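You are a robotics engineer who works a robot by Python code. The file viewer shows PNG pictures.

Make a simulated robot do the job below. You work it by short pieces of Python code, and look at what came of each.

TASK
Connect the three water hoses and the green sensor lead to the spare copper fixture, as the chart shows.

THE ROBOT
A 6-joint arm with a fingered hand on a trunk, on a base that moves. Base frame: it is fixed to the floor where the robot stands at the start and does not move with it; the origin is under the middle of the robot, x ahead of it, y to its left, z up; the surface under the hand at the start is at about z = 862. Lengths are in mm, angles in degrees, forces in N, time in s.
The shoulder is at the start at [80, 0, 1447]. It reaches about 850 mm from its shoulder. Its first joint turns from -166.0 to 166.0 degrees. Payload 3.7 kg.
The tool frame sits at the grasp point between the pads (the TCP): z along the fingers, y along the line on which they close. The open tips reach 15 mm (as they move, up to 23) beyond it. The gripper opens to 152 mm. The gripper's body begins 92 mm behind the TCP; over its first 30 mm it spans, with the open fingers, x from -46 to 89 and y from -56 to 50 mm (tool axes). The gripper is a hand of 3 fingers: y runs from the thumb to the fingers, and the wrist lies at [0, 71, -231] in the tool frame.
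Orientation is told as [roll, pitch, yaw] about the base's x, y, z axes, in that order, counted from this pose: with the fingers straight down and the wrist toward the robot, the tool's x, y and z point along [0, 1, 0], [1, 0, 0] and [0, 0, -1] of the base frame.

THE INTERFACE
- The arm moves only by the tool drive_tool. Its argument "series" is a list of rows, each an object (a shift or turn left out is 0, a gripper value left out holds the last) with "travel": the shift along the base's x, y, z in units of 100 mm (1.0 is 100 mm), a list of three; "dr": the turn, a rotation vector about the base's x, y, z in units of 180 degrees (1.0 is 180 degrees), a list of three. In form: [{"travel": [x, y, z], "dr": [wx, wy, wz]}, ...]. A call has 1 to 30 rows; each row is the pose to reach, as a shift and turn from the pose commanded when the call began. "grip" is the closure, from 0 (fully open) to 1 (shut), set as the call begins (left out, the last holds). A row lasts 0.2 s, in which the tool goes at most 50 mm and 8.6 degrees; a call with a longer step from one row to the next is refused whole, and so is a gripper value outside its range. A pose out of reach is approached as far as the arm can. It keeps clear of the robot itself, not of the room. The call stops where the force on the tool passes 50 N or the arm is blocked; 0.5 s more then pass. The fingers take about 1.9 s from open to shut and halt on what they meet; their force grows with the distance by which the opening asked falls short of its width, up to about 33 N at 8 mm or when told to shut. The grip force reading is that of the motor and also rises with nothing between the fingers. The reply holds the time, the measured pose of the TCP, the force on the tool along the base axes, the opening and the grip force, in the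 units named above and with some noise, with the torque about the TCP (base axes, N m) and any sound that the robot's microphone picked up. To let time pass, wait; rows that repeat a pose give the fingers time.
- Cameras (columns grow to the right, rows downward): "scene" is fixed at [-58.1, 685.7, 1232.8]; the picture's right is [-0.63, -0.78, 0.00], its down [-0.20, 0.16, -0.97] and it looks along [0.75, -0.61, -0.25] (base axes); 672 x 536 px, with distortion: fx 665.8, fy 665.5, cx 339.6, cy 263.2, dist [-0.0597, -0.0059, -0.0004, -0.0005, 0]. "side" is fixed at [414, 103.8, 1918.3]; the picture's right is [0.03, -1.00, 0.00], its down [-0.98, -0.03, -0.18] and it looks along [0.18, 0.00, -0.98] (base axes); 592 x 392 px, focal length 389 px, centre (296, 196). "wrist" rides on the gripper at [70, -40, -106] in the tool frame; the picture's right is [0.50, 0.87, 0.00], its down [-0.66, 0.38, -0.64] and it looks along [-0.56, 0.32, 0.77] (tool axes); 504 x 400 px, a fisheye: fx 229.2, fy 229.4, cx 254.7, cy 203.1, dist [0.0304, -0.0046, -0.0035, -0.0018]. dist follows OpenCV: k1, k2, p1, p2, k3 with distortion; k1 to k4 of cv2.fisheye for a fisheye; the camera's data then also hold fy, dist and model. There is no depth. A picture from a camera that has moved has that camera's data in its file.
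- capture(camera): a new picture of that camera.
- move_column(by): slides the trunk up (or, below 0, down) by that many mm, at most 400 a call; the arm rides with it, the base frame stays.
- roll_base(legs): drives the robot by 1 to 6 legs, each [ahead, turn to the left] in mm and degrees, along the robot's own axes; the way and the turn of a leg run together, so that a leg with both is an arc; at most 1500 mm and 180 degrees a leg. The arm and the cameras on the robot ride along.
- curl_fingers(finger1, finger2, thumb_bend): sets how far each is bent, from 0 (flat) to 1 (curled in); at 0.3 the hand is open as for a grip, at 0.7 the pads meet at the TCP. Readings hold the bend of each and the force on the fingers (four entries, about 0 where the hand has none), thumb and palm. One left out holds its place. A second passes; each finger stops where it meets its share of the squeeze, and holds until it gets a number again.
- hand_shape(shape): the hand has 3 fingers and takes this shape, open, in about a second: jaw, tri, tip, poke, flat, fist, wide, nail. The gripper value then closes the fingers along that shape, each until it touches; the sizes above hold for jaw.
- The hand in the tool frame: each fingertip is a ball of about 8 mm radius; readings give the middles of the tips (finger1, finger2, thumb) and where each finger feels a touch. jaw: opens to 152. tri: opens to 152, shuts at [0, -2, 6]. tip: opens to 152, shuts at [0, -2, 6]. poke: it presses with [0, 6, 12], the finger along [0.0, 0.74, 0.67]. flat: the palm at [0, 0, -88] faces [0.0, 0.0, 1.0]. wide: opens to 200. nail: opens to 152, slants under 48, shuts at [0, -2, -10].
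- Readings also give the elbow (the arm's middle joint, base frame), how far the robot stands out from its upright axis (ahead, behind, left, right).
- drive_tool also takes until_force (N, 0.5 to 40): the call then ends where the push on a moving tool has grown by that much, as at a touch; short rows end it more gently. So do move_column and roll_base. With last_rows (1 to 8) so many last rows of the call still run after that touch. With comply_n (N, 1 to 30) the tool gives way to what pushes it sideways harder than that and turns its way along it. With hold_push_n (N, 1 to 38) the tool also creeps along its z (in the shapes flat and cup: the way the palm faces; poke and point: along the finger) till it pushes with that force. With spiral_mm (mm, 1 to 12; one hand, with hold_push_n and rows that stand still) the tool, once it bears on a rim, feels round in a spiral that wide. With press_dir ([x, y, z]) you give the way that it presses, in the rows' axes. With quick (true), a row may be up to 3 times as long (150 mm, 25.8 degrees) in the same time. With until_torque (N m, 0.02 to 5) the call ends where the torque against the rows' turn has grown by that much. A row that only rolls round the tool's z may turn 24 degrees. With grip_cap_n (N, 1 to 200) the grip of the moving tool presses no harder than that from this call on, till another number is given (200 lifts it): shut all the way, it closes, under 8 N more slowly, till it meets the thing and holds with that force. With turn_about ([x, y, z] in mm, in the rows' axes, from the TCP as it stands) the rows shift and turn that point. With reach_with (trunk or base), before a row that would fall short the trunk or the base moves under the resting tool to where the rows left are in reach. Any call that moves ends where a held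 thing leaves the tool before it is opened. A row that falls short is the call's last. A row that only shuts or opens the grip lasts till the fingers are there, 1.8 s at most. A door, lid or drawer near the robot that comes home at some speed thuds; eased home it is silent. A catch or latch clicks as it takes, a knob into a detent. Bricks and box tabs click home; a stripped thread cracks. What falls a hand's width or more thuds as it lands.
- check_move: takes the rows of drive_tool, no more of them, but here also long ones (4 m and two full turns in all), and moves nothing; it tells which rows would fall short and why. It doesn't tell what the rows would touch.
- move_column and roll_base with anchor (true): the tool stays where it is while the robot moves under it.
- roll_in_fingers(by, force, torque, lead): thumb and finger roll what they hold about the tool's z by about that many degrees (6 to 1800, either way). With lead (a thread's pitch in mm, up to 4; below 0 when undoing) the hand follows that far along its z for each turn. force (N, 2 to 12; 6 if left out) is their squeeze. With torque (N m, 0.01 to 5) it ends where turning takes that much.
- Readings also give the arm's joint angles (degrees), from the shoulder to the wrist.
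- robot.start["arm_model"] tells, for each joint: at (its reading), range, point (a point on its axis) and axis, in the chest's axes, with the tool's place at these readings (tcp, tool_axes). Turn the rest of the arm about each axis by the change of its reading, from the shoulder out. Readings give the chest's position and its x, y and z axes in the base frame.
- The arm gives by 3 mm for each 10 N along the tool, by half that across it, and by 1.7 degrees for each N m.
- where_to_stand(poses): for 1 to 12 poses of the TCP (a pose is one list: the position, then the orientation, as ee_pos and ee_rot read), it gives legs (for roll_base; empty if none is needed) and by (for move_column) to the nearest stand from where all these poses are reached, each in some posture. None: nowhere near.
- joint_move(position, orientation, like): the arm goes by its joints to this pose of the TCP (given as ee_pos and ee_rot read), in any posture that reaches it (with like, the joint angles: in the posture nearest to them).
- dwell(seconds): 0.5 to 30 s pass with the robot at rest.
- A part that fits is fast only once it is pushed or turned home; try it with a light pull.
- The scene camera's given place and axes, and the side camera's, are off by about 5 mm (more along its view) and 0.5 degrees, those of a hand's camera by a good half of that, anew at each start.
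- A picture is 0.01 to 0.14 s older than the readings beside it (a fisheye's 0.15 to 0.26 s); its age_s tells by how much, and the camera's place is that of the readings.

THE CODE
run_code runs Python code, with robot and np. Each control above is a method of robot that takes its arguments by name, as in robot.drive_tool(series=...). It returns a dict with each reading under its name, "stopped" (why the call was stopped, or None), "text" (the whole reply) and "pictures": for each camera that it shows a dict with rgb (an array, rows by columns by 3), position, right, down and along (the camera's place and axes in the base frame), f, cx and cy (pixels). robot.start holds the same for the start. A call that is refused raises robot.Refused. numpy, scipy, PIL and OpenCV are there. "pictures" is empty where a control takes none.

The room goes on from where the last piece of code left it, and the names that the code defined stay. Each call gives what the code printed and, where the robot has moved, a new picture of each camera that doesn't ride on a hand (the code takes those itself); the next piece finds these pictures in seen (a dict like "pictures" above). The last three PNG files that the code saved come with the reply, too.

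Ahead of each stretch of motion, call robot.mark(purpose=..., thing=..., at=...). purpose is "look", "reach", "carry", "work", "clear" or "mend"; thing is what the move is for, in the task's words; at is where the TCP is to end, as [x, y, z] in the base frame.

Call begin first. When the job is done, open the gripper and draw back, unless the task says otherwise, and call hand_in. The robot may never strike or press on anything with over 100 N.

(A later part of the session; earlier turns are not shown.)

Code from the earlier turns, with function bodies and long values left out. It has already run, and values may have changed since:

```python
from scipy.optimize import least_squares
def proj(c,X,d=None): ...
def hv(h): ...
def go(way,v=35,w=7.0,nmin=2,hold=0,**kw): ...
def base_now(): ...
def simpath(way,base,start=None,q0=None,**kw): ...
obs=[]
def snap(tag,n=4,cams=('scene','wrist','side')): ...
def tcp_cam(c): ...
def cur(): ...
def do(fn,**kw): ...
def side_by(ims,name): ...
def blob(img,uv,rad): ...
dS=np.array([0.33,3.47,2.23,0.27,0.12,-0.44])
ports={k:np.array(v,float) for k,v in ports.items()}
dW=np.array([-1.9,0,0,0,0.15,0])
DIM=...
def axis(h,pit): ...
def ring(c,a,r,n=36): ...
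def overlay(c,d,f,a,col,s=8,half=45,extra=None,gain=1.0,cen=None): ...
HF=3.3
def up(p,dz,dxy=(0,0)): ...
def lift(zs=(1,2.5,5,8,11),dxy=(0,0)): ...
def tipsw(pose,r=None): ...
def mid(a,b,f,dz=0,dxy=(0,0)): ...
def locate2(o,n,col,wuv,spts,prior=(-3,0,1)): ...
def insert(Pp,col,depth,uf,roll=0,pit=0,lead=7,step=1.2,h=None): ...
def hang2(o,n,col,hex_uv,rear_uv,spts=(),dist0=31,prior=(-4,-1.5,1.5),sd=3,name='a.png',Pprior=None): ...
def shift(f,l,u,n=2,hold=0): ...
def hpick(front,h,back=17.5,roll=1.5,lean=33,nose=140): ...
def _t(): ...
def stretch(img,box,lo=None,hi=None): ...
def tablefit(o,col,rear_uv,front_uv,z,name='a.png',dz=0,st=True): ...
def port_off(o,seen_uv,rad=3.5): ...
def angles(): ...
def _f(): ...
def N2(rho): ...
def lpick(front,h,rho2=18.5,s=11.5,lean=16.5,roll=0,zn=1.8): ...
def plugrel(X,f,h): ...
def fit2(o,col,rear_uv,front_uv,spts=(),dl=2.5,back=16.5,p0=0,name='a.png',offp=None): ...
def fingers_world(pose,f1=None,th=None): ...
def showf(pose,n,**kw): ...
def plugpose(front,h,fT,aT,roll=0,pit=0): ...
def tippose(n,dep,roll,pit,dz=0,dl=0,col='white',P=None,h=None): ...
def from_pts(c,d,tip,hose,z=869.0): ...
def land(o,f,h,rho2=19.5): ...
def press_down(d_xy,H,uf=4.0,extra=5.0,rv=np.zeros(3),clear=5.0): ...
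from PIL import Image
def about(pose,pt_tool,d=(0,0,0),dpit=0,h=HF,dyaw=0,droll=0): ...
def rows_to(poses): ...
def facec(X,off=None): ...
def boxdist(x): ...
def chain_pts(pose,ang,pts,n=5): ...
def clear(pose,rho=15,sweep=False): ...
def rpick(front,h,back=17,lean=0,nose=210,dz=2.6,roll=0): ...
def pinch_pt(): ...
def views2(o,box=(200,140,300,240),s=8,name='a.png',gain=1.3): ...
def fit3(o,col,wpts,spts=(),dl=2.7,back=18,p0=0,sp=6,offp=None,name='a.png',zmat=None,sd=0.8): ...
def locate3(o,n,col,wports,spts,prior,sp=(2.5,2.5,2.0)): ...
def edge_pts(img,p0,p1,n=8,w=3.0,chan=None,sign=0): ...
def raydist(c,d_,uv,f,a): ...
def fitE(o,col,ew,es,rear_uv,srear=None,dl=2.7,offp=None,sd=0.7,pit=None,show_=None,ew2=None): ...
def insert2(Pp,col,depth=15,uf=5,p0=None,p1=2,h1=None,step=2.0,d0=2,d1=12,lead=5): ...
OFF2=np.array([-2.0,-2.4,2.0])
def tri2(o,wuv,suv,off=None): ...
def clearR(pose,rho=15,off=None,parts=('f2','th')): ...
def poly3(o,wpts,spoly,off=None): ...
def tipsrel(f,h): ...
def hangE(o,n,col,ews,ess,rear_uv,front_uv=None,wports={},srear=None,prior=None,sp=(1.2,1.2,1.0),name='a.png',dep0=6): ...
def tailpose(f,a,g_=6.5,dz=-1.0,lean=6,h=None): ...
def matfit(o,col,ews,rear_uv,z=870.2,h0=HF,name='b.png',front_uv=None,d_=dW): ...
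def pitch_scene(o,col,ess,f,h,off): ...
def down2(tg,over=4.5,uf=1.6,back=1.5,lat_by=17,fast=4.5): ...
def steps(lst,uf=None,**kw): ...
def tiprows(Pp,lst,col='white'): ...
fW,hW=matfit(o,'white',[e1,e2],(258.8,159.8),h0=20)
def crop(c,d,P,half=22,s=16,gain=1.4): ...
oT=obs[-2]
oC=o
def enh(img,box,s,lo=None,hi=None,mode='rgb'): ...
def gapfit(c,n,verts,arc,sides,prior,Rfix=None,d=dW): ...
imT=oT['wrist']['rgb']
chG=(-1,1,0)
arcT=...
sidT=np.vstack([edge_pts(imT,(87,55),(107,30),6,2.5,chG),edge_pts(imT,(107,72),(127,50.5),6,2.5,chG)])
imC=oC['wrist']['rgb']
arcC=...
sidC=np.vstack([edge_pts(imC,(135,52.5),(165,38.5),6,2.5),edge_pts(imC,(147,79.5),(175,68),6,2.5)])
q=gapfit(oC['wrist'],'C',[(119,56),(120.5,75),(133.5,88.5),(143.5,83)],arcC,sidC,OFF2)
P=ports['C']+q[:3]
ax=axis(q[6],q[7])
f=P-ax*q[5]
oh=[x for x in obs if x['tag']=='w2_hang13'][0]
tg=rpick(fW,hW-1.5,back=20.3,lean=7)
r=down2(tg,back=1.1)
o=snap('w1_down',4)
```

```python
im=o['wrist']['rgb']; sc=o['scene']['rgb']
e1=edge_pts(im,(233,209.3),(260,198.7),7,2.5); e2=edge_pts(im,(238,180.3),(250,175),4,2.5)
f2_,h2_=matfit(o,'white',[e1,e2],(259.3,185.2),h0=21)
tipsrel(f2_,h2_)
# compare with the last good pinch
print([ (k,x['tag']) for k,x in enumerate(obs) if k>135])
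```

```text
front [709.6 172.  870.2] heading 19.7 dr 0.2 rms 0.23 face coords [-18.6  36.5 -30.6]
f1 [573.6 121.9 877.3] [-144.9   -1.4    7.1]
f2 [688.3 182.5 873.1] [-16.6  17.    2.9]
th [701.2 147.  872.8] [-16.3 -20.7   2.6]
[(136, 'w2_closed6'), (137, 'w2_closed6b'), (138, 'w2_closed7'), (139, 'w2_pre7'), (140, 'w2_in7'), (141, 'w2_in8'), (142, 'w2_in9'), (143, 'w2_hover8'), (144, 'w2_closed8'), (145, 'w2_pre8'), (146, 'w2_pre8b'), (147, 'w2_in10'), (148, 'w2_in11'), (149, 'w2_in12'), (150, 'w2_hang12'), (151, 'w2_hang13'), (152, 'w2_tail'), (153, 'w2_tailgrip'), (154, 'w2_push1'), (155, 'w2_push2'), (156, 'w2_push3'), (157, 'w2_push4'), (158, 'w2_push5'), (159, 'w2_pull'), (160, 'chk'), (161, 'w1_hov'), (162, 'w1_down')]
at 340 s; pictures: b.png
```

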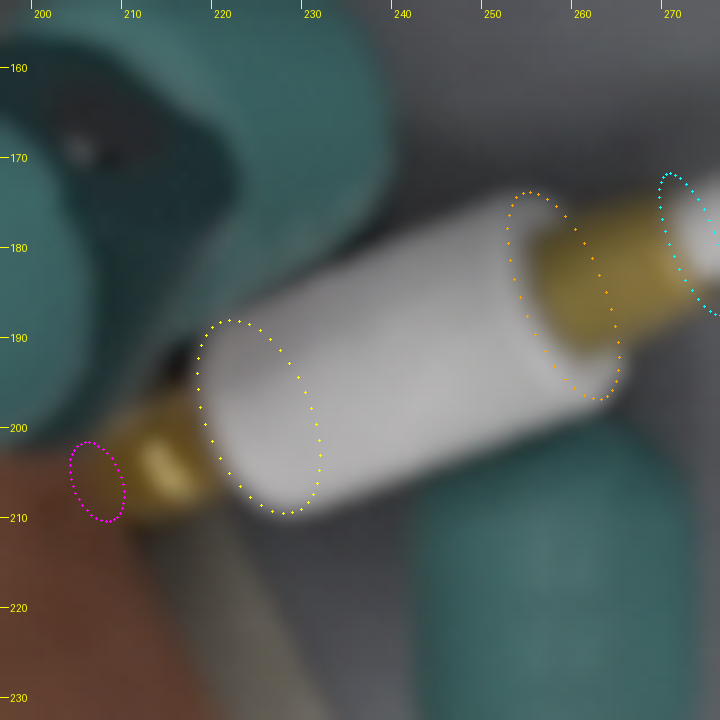

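```python
d_=hv(20+90)*1.7
r=do('drive_tool',series=[{'travel':(d_/100).tolist()}])
r=do('curl_fingers',finger2=0.675,thumb_bend=0.675)
print(r.get('touch'))
o=snap('w1_closed',4); views2(o,(200,140,300,230),8)
tipsrel(f2_,h2_)
```

```text
stopped: None | time=340.2 ee_pos=[681.3, 165.4, 877.5] ee_rot=[-5.8, 3.5, 139.1] contact_force=[0.1, -1.0, 0.1] moment=[0.0, -0.01, 0.01] bend=[0.0, 0.63, 0.63] finger forces=[0.0, 0.0, 0.0, 0.0, 0.0, 0.0] fingertips=[[100.4, 58.1, -13.1], [-18.8, 10.6, 6.1], [-0.1, -22.2, 6.5]] joint angles=[8.3, 11.0, 0.0, 76.6, -40.5, -68.3, -102.0] robot x, y, heading=[216.8, 0.7, 34.7] chest position=[213.5, -1.9, 1477.0]
  >> joints allow a turn about the tool's z of: [290.0, -50.0]
  tcp [680.5 163.2 877.8] [ -5.8   3.3 139.5]
stopped: None | time=341.3 ee_pos=[681.4, 165.7, 877.6] ee_rot=[-5.8, 3.5, 139.1] contact_force=[0.5, 1.0, 0.7] mean force=[0.31, -0.2, 0.78] moment=[-0.01, 0.01, 0.01] bend=[0.0, 0.66, 0.67] finger forces=[0.0, 8.8, 0.1, 0.0, 8.4, 0.0] fingertips=[[100.4, 58.1, -13.1], [-13.5, 7.8, 6.5], [0.4, -15.4, 6.4]] joint angles=[8.3, 11.0, 0.0, 76.6, -40.5, -68.3, -102.1] robot x, y, heading=[216.9, 0.7, 34.7] chest position=[213.5, -1.8, 1477.0]
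  >> touch: [-, [-10.2, 2.6, 8.1], [-2.8, -9.5, 7.0]]
  tcp [680.7 163.5 878. ] [ -5.8   3.3 139.5]
[None, [-10.2, 2.6, 8.1], [-2.8, -9.5, 7.0]]
f1 [570.7 124.2 877.5] [-146.9    1.7    7.3]
f2 [684.1 179.  872.4] [-21.7  15.2   2.2]
th [692.8 153.4 872.5] [-22.1 -11.8   2.3]
  touch [-21.7   9.1   0.6]
  touch [-22.2  -5.1   1.6]
at 341 s; pictures: scene, side, a.png
```

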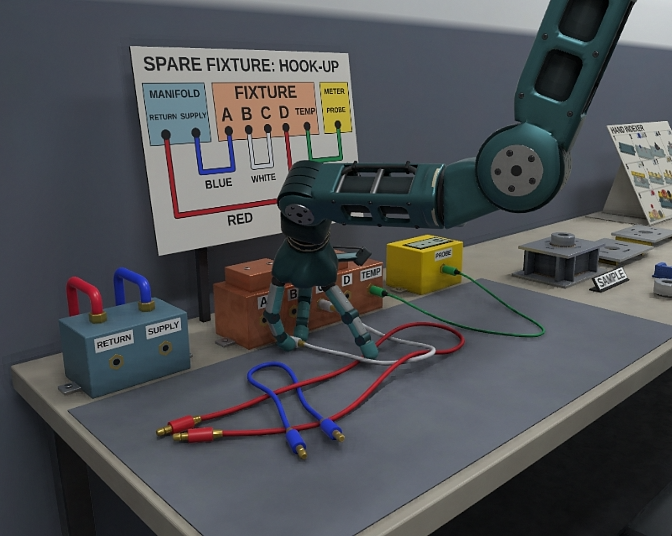

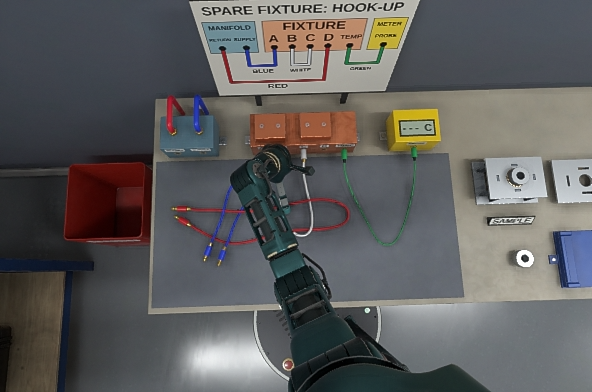

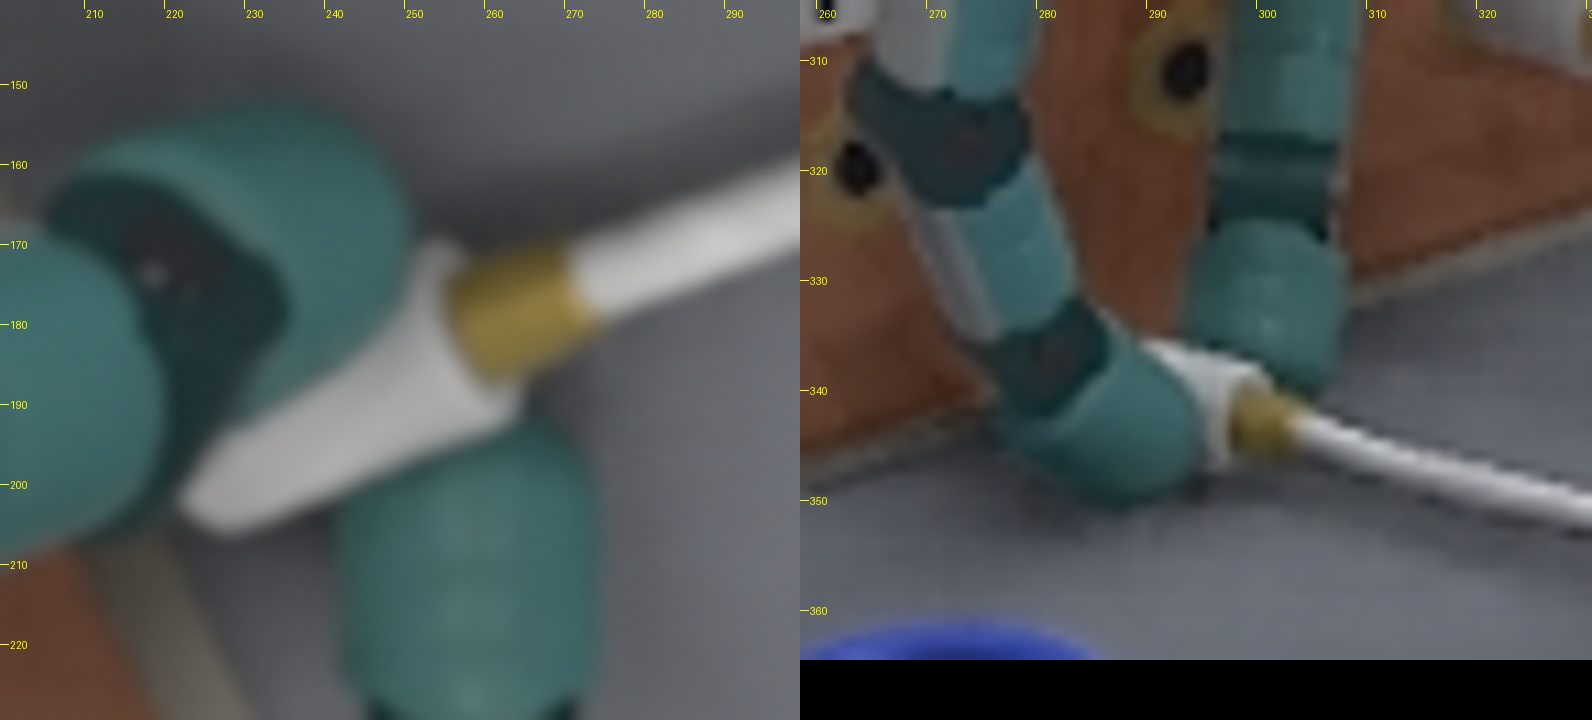

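```python
im=o['wrist']['rgb']; sc=o['scene']['rgb']
e1=edge_pts(im,(232,205.7),(258,194.7),7,2.5); es=edge_pts(sc,(291,335.7),(296,336.7),4,1.5)
fT,aT,offS=fitE(o,'white',e1,es,(258.7,180.5),srear=(305,343.5),pit=0,show_='b.png')
Pp=ports['B']+np.array([-1.2,-2.4,2.5])
tgt=tippose('B',-8,0,11,P=Pp,h=4)
c0=cur()
w1=up(mid(c0,tgt,0.25),3,-hv(HF)[:2]*3.5); w2=up(mid(c0,tgt,0.65),2,-hv(HF)[:2]*2.5)
way=[w1,w2,tgt]
for p in [c0]+way:
    T=p[0]+p[1]@(fT+aT*16); print(facec(T,OFF2).round(1),clearR(p,15))
print(simpath(way,base_now(),v=9,w=4))
```

```text
front [706.2 172.5 869.3] head 21.9 pitch -0.2 off [ 1.9  1.6 -1.2] dr -0.3 tool [-22.4 -13.   11.7] rms 0.45 [-0.2  0.5 -1.1 -0.3  0.3 -0.  -0.3  0.3  0.2  0.3] pinch behind front 18.4 rel lean 6.8 nose 207.7
[ -6.9  42.3 -31.5] {'f2': 31.7, 'th': 8.5}
[ -9.9  31.8 -20.5] {'f2': 34.5, 'th': 17.5}
[-8.9 14.9 -8.7] {'f2': 32.6, 'th': 25.8}
[-7.2 -0.   0.5] {'f2': 29.6, 'th': 31.0}
([45, 44, 42, 41, 40, 39], array([  7.9,   5.2,  86.1, -48.4, -75.6, -83.4]))
at 341 s; pictures: b.png
```

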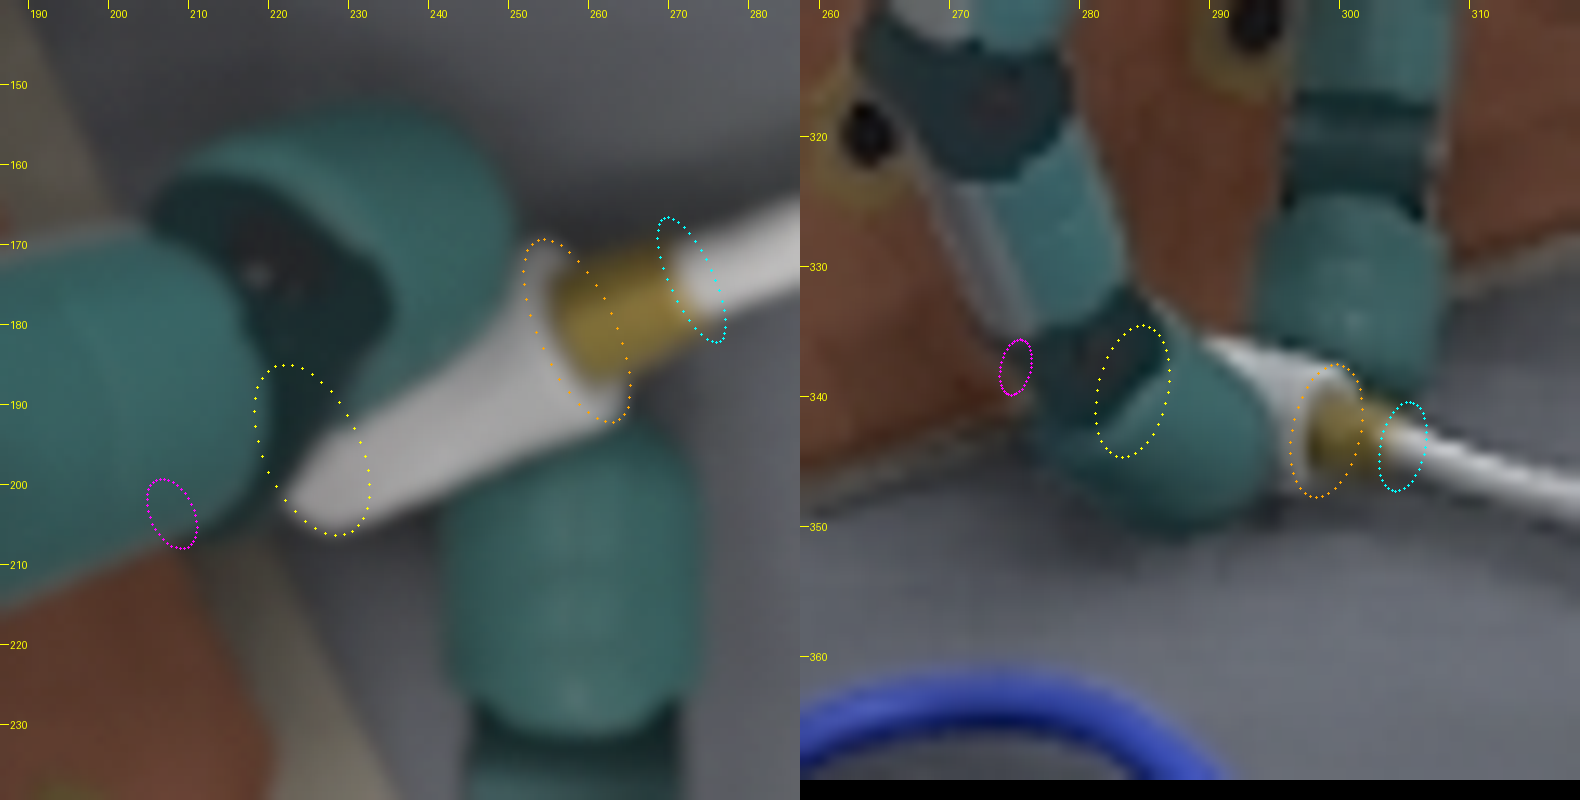

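```python
tgt=tippose('B',-8,0,8,dz=-2.0,P=Pp,h=4)
c0=cur()
w1=up(mid(c0,tgt,0.25),3,-hv(HF)[:2]*2.5); w2=up(mid(c0,tgt,0.65),2,-hv(HF)[:2]*2)
robot.mark(purpose='carry',thing="white hose's plug to port B",at=tgt[0].round(0).tolist())
r=go([w1,w2,tgt],v=8,w=4)
print(r.get('touch'))
o=snap('w1_pre',4); views2(o,(185,140,285,230),8)
Image.fromarray(o['wrist']['rgb']).resize((1008,800),Image.BICUBIC).save('b.png')
```

```text
stopped: None | time=343.0 ee_pos=[682.1, 134.8, 903.5] ee_rot=[-13.5, 7.2, 120.0] contact_force=[-0.6, 0.5, 1.1] moment=[0.01, 0.01, -0.01] bend=[0.0, 0.66, 0.67] finger forces=[0.1, 8.5, 0.1, 0.0, 8.4, 0.0] fingertips=[[100.4, 58.1, -13.1], [-13.5, 7.8, 6.5], [0.3, -14.4, 6.0]] joint angles=[8.5, 7.1, 0.0, 84.8, -47.1, -78.0, -85.5] robot x, y, heading=[216.8, 0.7, 34.7] chest position=[213.5, -2.0, 1477.0]
  >> touch: [-, [-9.9, 2.8, 8.4], [-2.9, -9.7, 6.5]]
  >> joints allow a turn about the tool's z of: [90.0, -70.0]
  tcp [681.5 132.9 902.5] [-13.5   7.  120.4]
[None, [-9.9, 2.8, 8.4], [-2.9, -9.7, 6.5]]
at 343 s; pictures: scene, side, a.png, b.png
```

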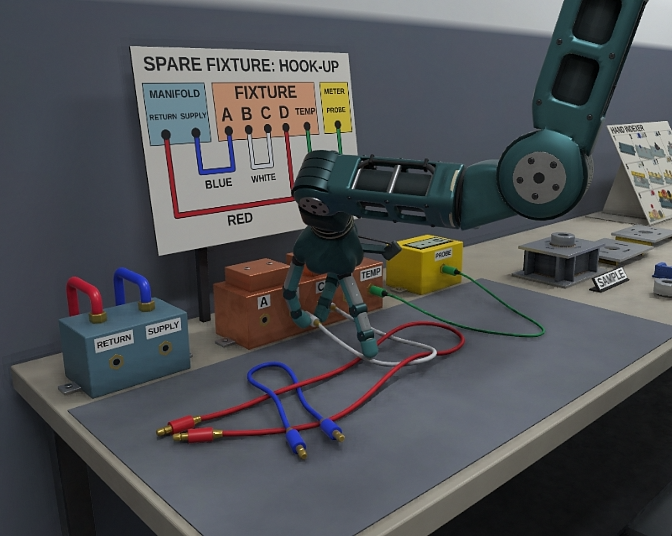

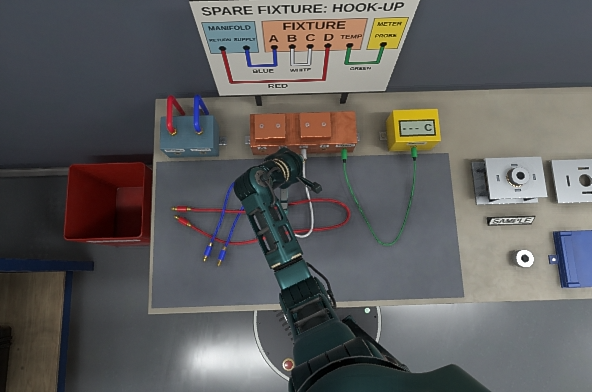

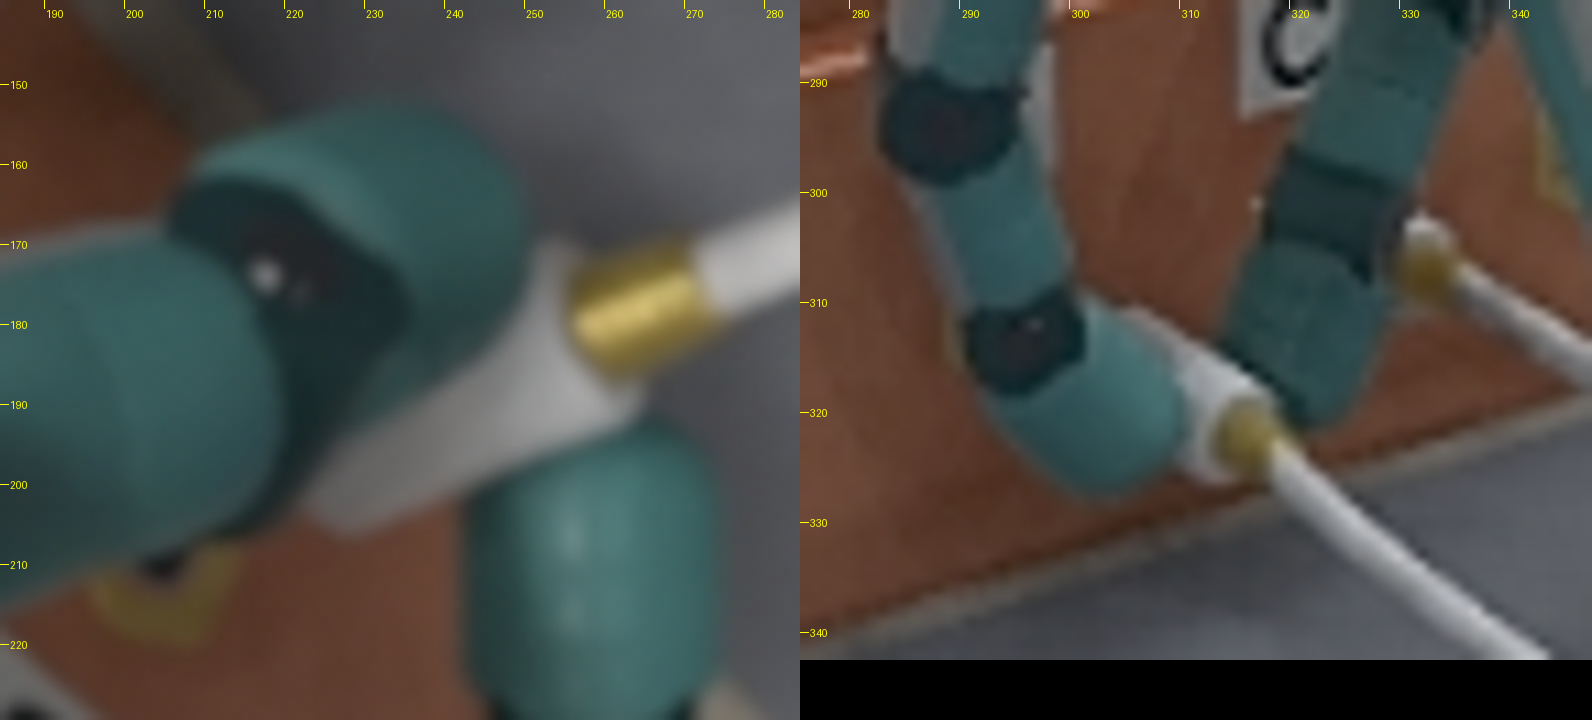

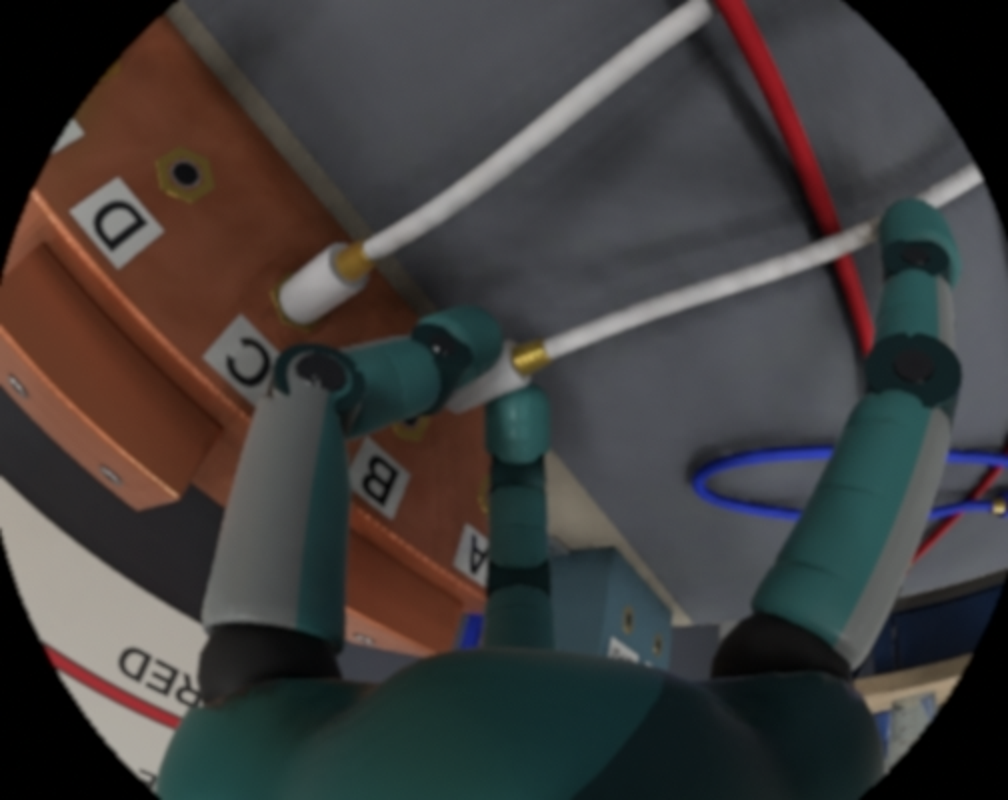

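```python
scC=oC['scene']['rgb']
esC=edge_pts(scC,(324,298.7),(332,302),5,1.5)
fC=ports['C']-hv(HF)*0.67
print('edge resid mm',[round(raydist(oC['scene'],dS,u,fC,hv(HF))-7.5,2) for u in esC], 'ferrule end',proj(oC['scene'],fC-hv(HF)*36,dS), 'rear',proj(oC['scene'],fC-hv(HF)*25.4,dS))
for n_,uv in (('A',(263.7,319.5)),('B',(293.5,311))):
    ob=obs[-2]; print(n_,blob(ob['scene']['rgb'],uv,3),proj(ob['scene'],ports[n_],dS))
def brass(img,uv,rad=4):
    x0,y0=int(round(uv[0])),int(round(uv[1])); I=img[y0-rad:y0+rad+1,x0-rad:x0+rad+1].astype(float)
    g_=(I[...,1]-I[...,2])/(I.sum(2)+60); w=np.clip(g_-0.5*g_.max(),0,None)*((I[...,0]-I[...,1])<0.25*I[...,0])*((I[...,0]-I[...,1])>-5)
    yy,xx=np.mgrid[y0-rad:y0+rad+1,x0-rad:x0+rad+1]; return np.array([(w*xx).sum(),(w*yy).sum()])/w.sum()
bC=brass(scC,(332,307)); print(bC,[proj(oC['scene'],fC-hv(HF)*s_,dS)[0].round(1) for s_ in (27,28,29,30)])
sc=o['scene']['rgb']; im=o['wrist']['rgb']
print(brass(sc,(316,322.5)),brass(sc,(332,307)))
print(blob(im,(92.5,87),3.5))
side_by([enh(im,(188,192,228,228),18),enh(im,(188,192,228,228),18,lo=-5,hi=22,mode='y')],'b.png')
```

```text
edge resid mm [np.float64(-0.36), np.float64(-0.22), np.float64(-0.41), np.float64(-0.5), np.float64(-0.67)] ferrule end [[336.6 308.4]] rear [[332.  306.8]]
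A [263.8 319.8] [[264.1 319.2]]
B [293.6 311. ] [[293.6 310.8]]
[333.3 306.8] [array([332.7, 307. ]), array([333.1, 307.2]), array([333.5, 307.3]), array([334. , 307.5])]
[316.3 322.7] [332.7 307.2]
[93.4 85.6]
at 343 s; pictures: b.png
```

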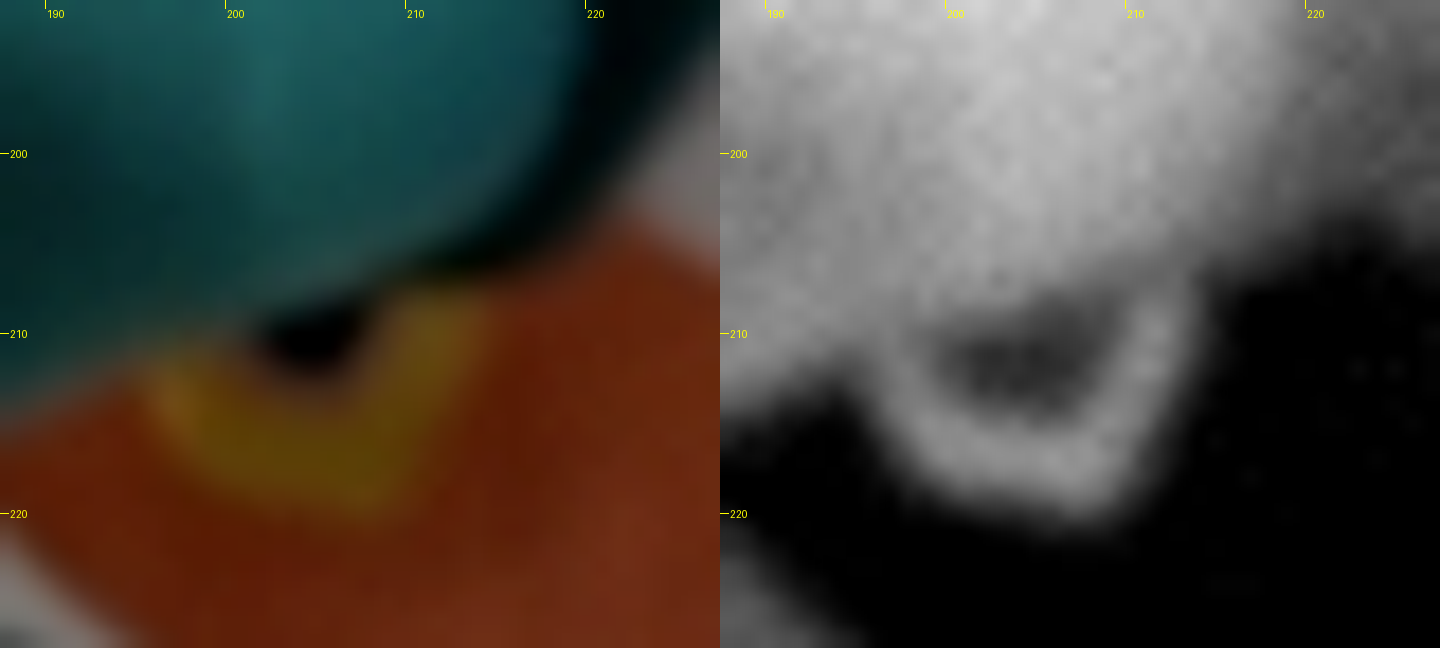

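```python
LB=25.5
def hexpts(P,Rr=10.6):
    l=hv(HF+90); z=np.array([0,0,1.]); return np.array([P+Rr*(np.cos(t)*l+np.sin(t)*z) for t in np.radians(30+60*np.arange(6))])
def joint(o,n,col,ews,rear_uv,ess=(),sbrass=None,wports={},hexv={},prior=None,sp=(2,2,2),held=True,dl=2.7,front_arc=None,name='b.png',mouth=None,h0=None,p0=8):
    global fT,aT
    D=DIM[col]; c=o['wrist']; P_,R_=tcp_cam(c); prior=np.array([-1,-2.5,2.7]) if prior is None else np.array(prior,float)
    tp=np.array(o['r']['fingertips']); m=P_+R_@((tp[1]+tp[2])/2+[0,0,dl]); h0=HF if h0 is None else h0
    def res(q):
        d_=q[:3]; f=q[3:6]; a=axis(q[6],q[7]); off=-d_+q[8:11]
        R=[(d_-prior)/np.array(sp),q[8:11]/.6,[q[11]/.3,(q[6]-h0)/6,(q[7]-p0)/10],(proj(c,f-a*LB,dW)[0]-np.array(rear_uv))/.7]
        if held: R.append(np.cross(m-f,a)/.8)
        if mouth:
            M=ports[n]+d_; e=M-f; R.append(np.cross(e,a)/mouth)
        for k,(uv,sg) in wports.items(): R.append((proj(c,ports[k]+d_,dW)[0]-np.array(uv))/sg)
        for k,vs in hexv.items():
            uv=proj(c,hexpts(ports[k]+d_),dW)
            for v in vs: R.append((uv[np.argmin(np.linalg.norm(uv-v,axis=1))]-v)/.7)
        for e in ews: R.append([(raydist(c,dW,u,f,a)-D['r']-q[11])/.2 for u in e])
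        for e in ess: R.append([(raydist(o['scene'],dS,u,f+off,a)-D['r']+0.4)/.4 for u in e])
        if sbrass is not None: R.append((proj(o['scene'],f-a*28+off,dS)[0]-np.array(sbrass))/.4)
        return np.concatenate(R)
    f0=m+18*axis(h0,p0) if held else ports[n]+prior-8*hv(HF)
    s=least_squares(res,np.r_[prior,f0,h0,p0,0,0,0,0]); q=s.x; d_=q[:3]; f=q[3:6]; a=axis(q[6],q[7]); off=-d_+q[8:11]
    cov=np.linalg.inv(s.jac.T@s.jac); sd=np.sqrt(np.diag(cov))
    P=ports[n]+d_; T=f+a*D['n']; e=T-P
    print('offset',d_.round(1),'head %.1f(%.1f) pitch %.1f(%.1f)'%(q[6],sd[6],q[7],sd[7]),'bias',q[8:11].round(1),'dr %.1f rms %.2f'%(q[11],np.std(s.fun)))
    print(' tip rel port: depth %.1f left %.1f up %.1f'%(e@hv(HF),e@hv(HF+90),e[2]),'| pinch behind front %.1f'%((f-m)@a),'off axis',np.round([(m-f)@np.cross([0,0,1],a),(m-f)@np.cross(a,np.cross([0,0,1],a))],1))
    fT=R_.T@(f-P_); aT=R_.T@a
    print(' rel lean %.1f nose %.1f'%(np.degrees(np.arcsin(aT[2])),np.degrees(np.arctan2(aT[1],aT[0]))%360))
    if name:
        ex=[(f-a*35.4,4.5,'cyan'),(P,4.3,'lime'),(P,9.9,'lime')]
        side_by([overlay(c,dW,f,a,col,s=8,half=50,extra=ex,gain=1.3),overlay(o['scene'],dS,f+off,a,col,s=13,half=30,gain=1.3,extra=[(e[0]+off,e[1],e[2]) for e in ex])],name)
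    return f,a,P
e1=edge_pts(im,(231,205.8),(243,201),5,2.5); e1b=edge_pts(im,(247,198.7),(258,194),4,2.0)
es=edge_pts(sc,(308,311.7),(313,314.7),4,1.5)
print(e1.round(1),e1b.round(1),es.round(1))
f,a,P1=joint(o,'B','white',[e1,e1b],(259,179.8),[es],(316.3,322.7),wports={'D':((93.4,85.6),.5),'B':((204.7,207.3),1.2)},hexv={'B':[(209,220.7),(198.5,218.5)]})
```

```text
[[230.9 205.7]
 [233.9 204.3]
 [236.9 203.1]
 [239.8 201.8]
 [242.8 200.6]] [[246.9 198.5]
 [250.5 196.8]
 [254.2 195.3]
 [258.  193.9]] [[308.2 311.4]
 [309.8 312.5]
 [311.4 313.6]
 [313.  314.7]]
offset [-1.9 -3.1  1.5] head 2.7(0.9) pitch 11.2(1.3) bias [-0.2 -0.4  0.2] dr -0.1 rms 0.62
 tip rel port: depth -6.6 left -2.3 up 1.9 | pinch behind front 17.6 off axis [1.8 0.1]
 rel lean 4.0 nose 208.6
at 343 s; pictures: b.png
```

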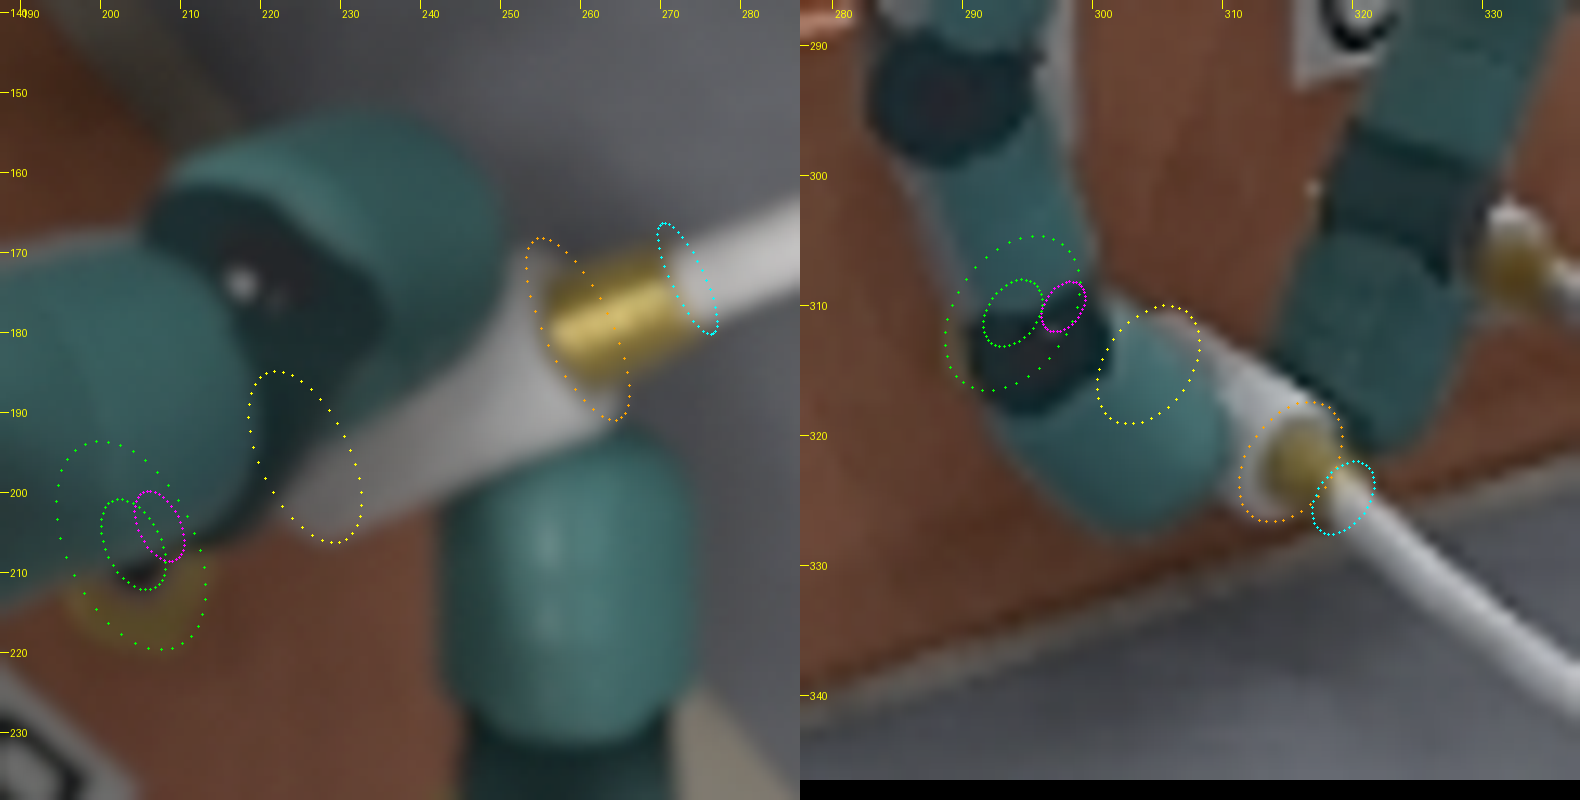

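```python
W_={'D':((93.4,85.6),.5),'B':((204.7,207.3),1.2)}; H_={'B':[(209,220.7),(198.5,218.5)]}
joint(o,'B','white',[e1,e1b],(259,179.8),[es],(316.3,322.7),wports=W_,hexv=H_,name=None,dl=0)
joint(o,'B','white',[e1,e1b],(259,179.8),[es],(316.3,322.7),wports={'B':((204.7,207.3),.7)},hexv=H_,name=None)
joint(o,'B','white',[e1,e1b],(259,179.8),[es],(316.3,322.7),wports={'B':((204.7,207.3),.7),'D':((93.4,85.6),2)},hexv=H_,name=None,held=False)
f,a,P1=joint(o,'B','white',[e1,e1b],(259,179.8),[es],(316.3,322.7),wports={'B':((204.7,207.3),.7),'D':((93.4,85.6),1.5)},hexv=H_,name=None)
fTk,aTk=fT.copy(),aT.copy()
# the old way, for comparison with what worked at C
fT,aT,offS=fitE(o,'white',np.vstack([e1,e1b]),es,(259,179.8),srear=(318.3,323.5))
locate3(o,'B','white',{'B':((204.7,207.3),1.0),'D':((93.4,85.6),1.0)},[(-36,(318.3,323.5))],OFF2)
fT,aT=fTk,aTk
```

```text
offset [-2.2 -3.2  1.8] head 2.9(0.9) pitch 10.8(1.3) bias [-0.2 -0.  -0.3] dr -0.3 rms 0.78
 tip rel port: depth -6.8 left -2.6 up 2.3 | pinch behind front 17.3 off axis [2.3 1.8]
 rel lean 4.4 nose 208.3
offset [-0.8 -2.2  1. ] head 2.7(0.9) pitch 11.0(1.3) bias [ 0.  -0.1  0.2] dr -0.1 rms 0.48
 tip rel port: depth -7.3 left -2.7 up 1.8 | pinch behind front 18.0 off axis [1.4 0.6]
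 rel lean 4.1 nose 208.5
offset [-1.8 -2.9  1.8] head 2.8(0.9) pitch 11.0(1.3) bias [-0. -0. -0.] dr -0.0 rms 0.34
 tip rel port: depth -6.9 left -2.9 up 1.9 | pinch behind front 17.4 off axis [ 2.3 -0.4]
 rel lean 4.2 nose 208.4
offset [-1.2 -2.5  1.3] head 2.7(0.9) pitch 11.1(1.3) bias [-0.1 -0.2  0.2] dr -0.1 rms 0.53
 tip rel port: depth -7.0 left -2.6 up 1.8 | pinch behind front 17.8 off axis [1.6 0.4]
 rel lean 4.0 nose 208.5
front [709.3 133.6 898.3] head 3.6 pitch 9.9 off [ 3.1  2.7 -0.1] dr -0.4 tool [-22.3 -12.9  11.3] rms 0.54 [ 0.2  1.  -1.6 -0.5  0.3  0.4  0.1  0.8  0.2  0.7] pinch behind front 18.5 rel lean 5.3 nose 207.7
offset [-2.3 -2.9  1. ] port [730.  136.2 899.8] ahead 5.0 left 1.4 up -1.2 [-0.1 -0.2 -0.5  0.4 -1.1  0.6  0.3  0.3  1.9]
at 343 s; pictures: none, as the robot has not moved
```

```python
ps=tiprows(P1,[(-6.3,-0.8,0.7,10.0,3.0),(-5.6,0.1,-0.1,9.0,3.2)])
r=do('drive_tool',series=rows_to(ps))
o=snap('w1_pre2',4); views2(o,(185,140,285,230),8)
sc=o['scene']['rgb']; im=o['wrist']['rgb']
side_by([enh(im,(188,188,228,224),18),enh(im,(188,188,228,224),18,lo=-5,hi=22,mode='y')],'b.png')
uD=proj(o['wrist'],ports['D']+P1-ports['B'],dW)[0]; print(uD,blob(im,tuple(uD),3.5),proj(o['wrist'],P1,dW),brass(sc,(315,322)))
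```

```text
stopped: None | time=343.8 ee_pos=[682.4, 138.3, 901.6] ee_rot=[-11.4, 6.0, 120.7] contact_force=[0.4, -0.8, -1.2] moment=[0.03, -0.02, -0.02] bend=[0.0, 0.66, 0.67] finger forces=[0.0, 8.5, 0.1, 0.1, 8.4, 0.0] fingertips=[[100.4, 58.1, -13.1], [-13.5, 7.8, 6.5], [-0.2, -14.8, 5.2]] joint angles=[8.6, 8.7, 0.0, 83.2, -45.7, -79.0, -87.5] robot x, y, heading=[216.8, 0.7, 34.7] chest position=[214.2, -0.3, 1476.8]
  >> touch: [-, [-9.9, 3.1, 7.9], [-2.8, -9.0, 7.8]]
  >> joints allow a turn about the tool's z of: [80.0, -60.0]
  tcp [681.6 137.3 901.5] [-11.5   6.  121.2]
[86.2 82.5] [89.3 81.8] [[198.5 205.5]] [314.  323.9]
at 344 s; pictures: scene, side, a.png, b.png
```

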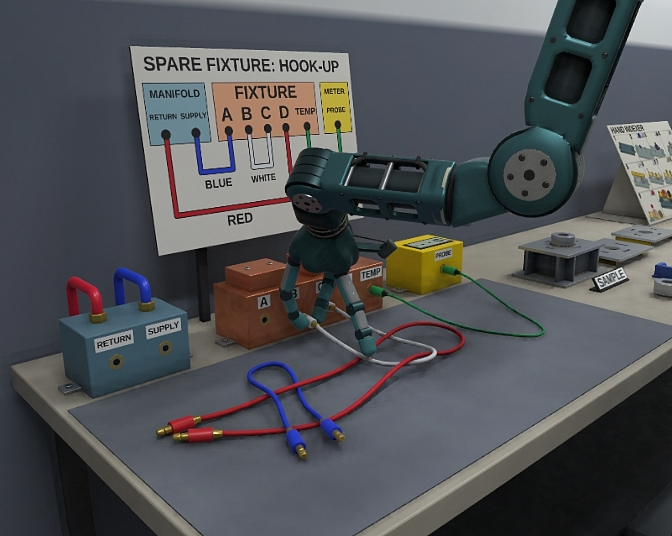

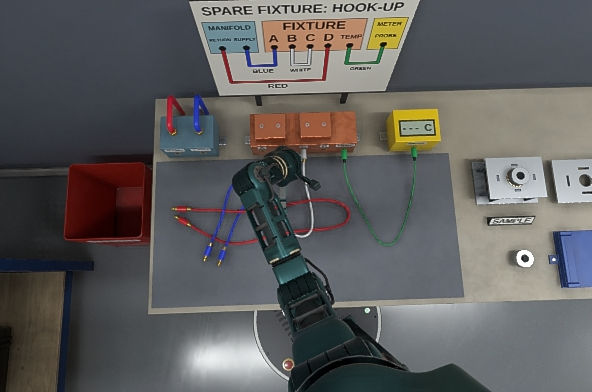

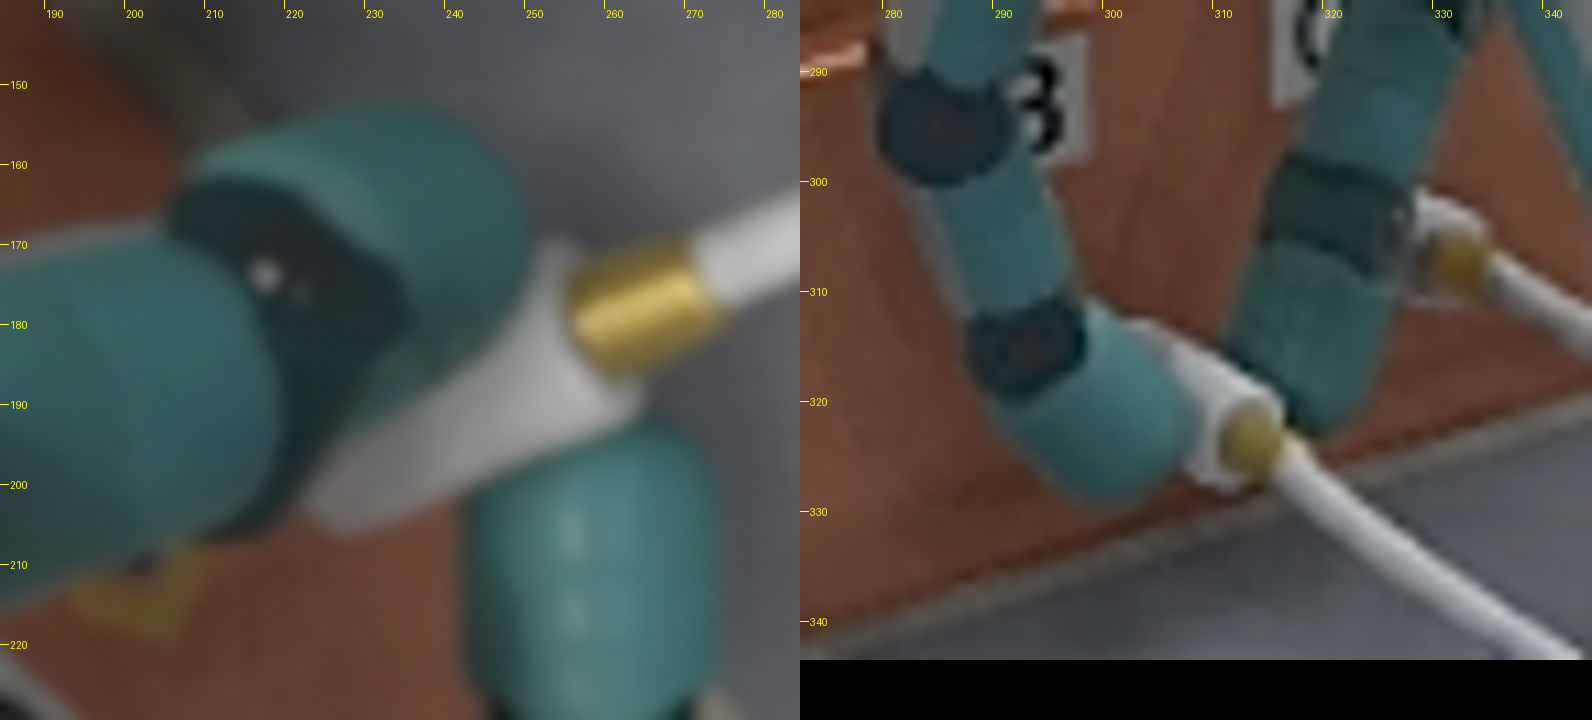

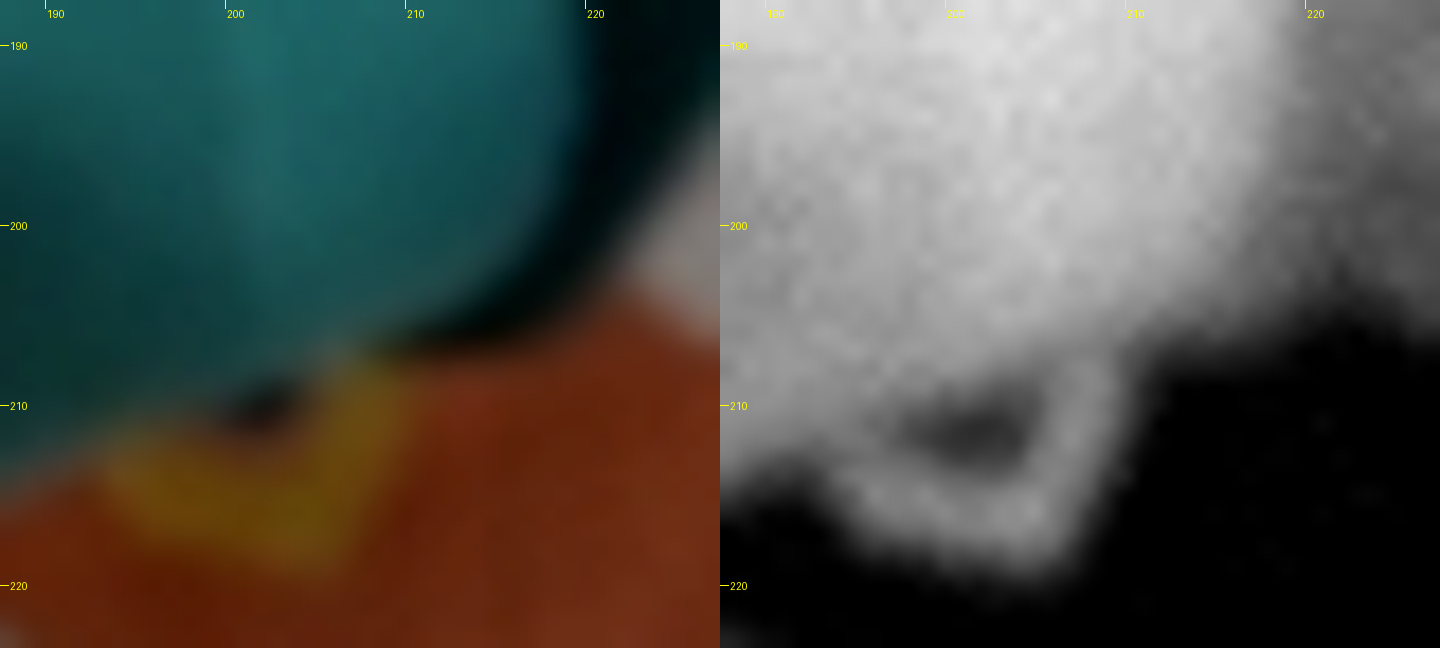

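```python
e1=edge_pts(im,(231,205.8),(243,201),5,2.5); e1b=edge_pts(im,(247,198.7),(258,194),4,2.0)
es=edge_pts(sc,(305.5,313),(310.5,316),4,1.5)
print(es.round(1))
f,a,P1=joint(o,'B','white',[e1,e1b],(259,179.6),[es],(314,323.9),wports={'B':((201,205.8),.9),'D':((89.3,81.8),1.5)},hexv={'B':[(205.8,219.5),(195,217.3)]})
```

```text
[[305.4 313.1]
 [307.1 314.1]
 [308.8 315.1]
 [310.5 316. ]]
offset [-2.1 -1.7  1. ] head 3.9(0.9) pitch 8.6(1.3) bias [-0.1 -0.  -0.1] dr -0.1 rms 0.54
 tip rel port: depth -5.8 left 1.7 up -0.8 | pinch behind front 17.5 off axis [1.5 1. ]
 rel lean 4.3 nose 208.0
at 344 s; pictures: b.png
```

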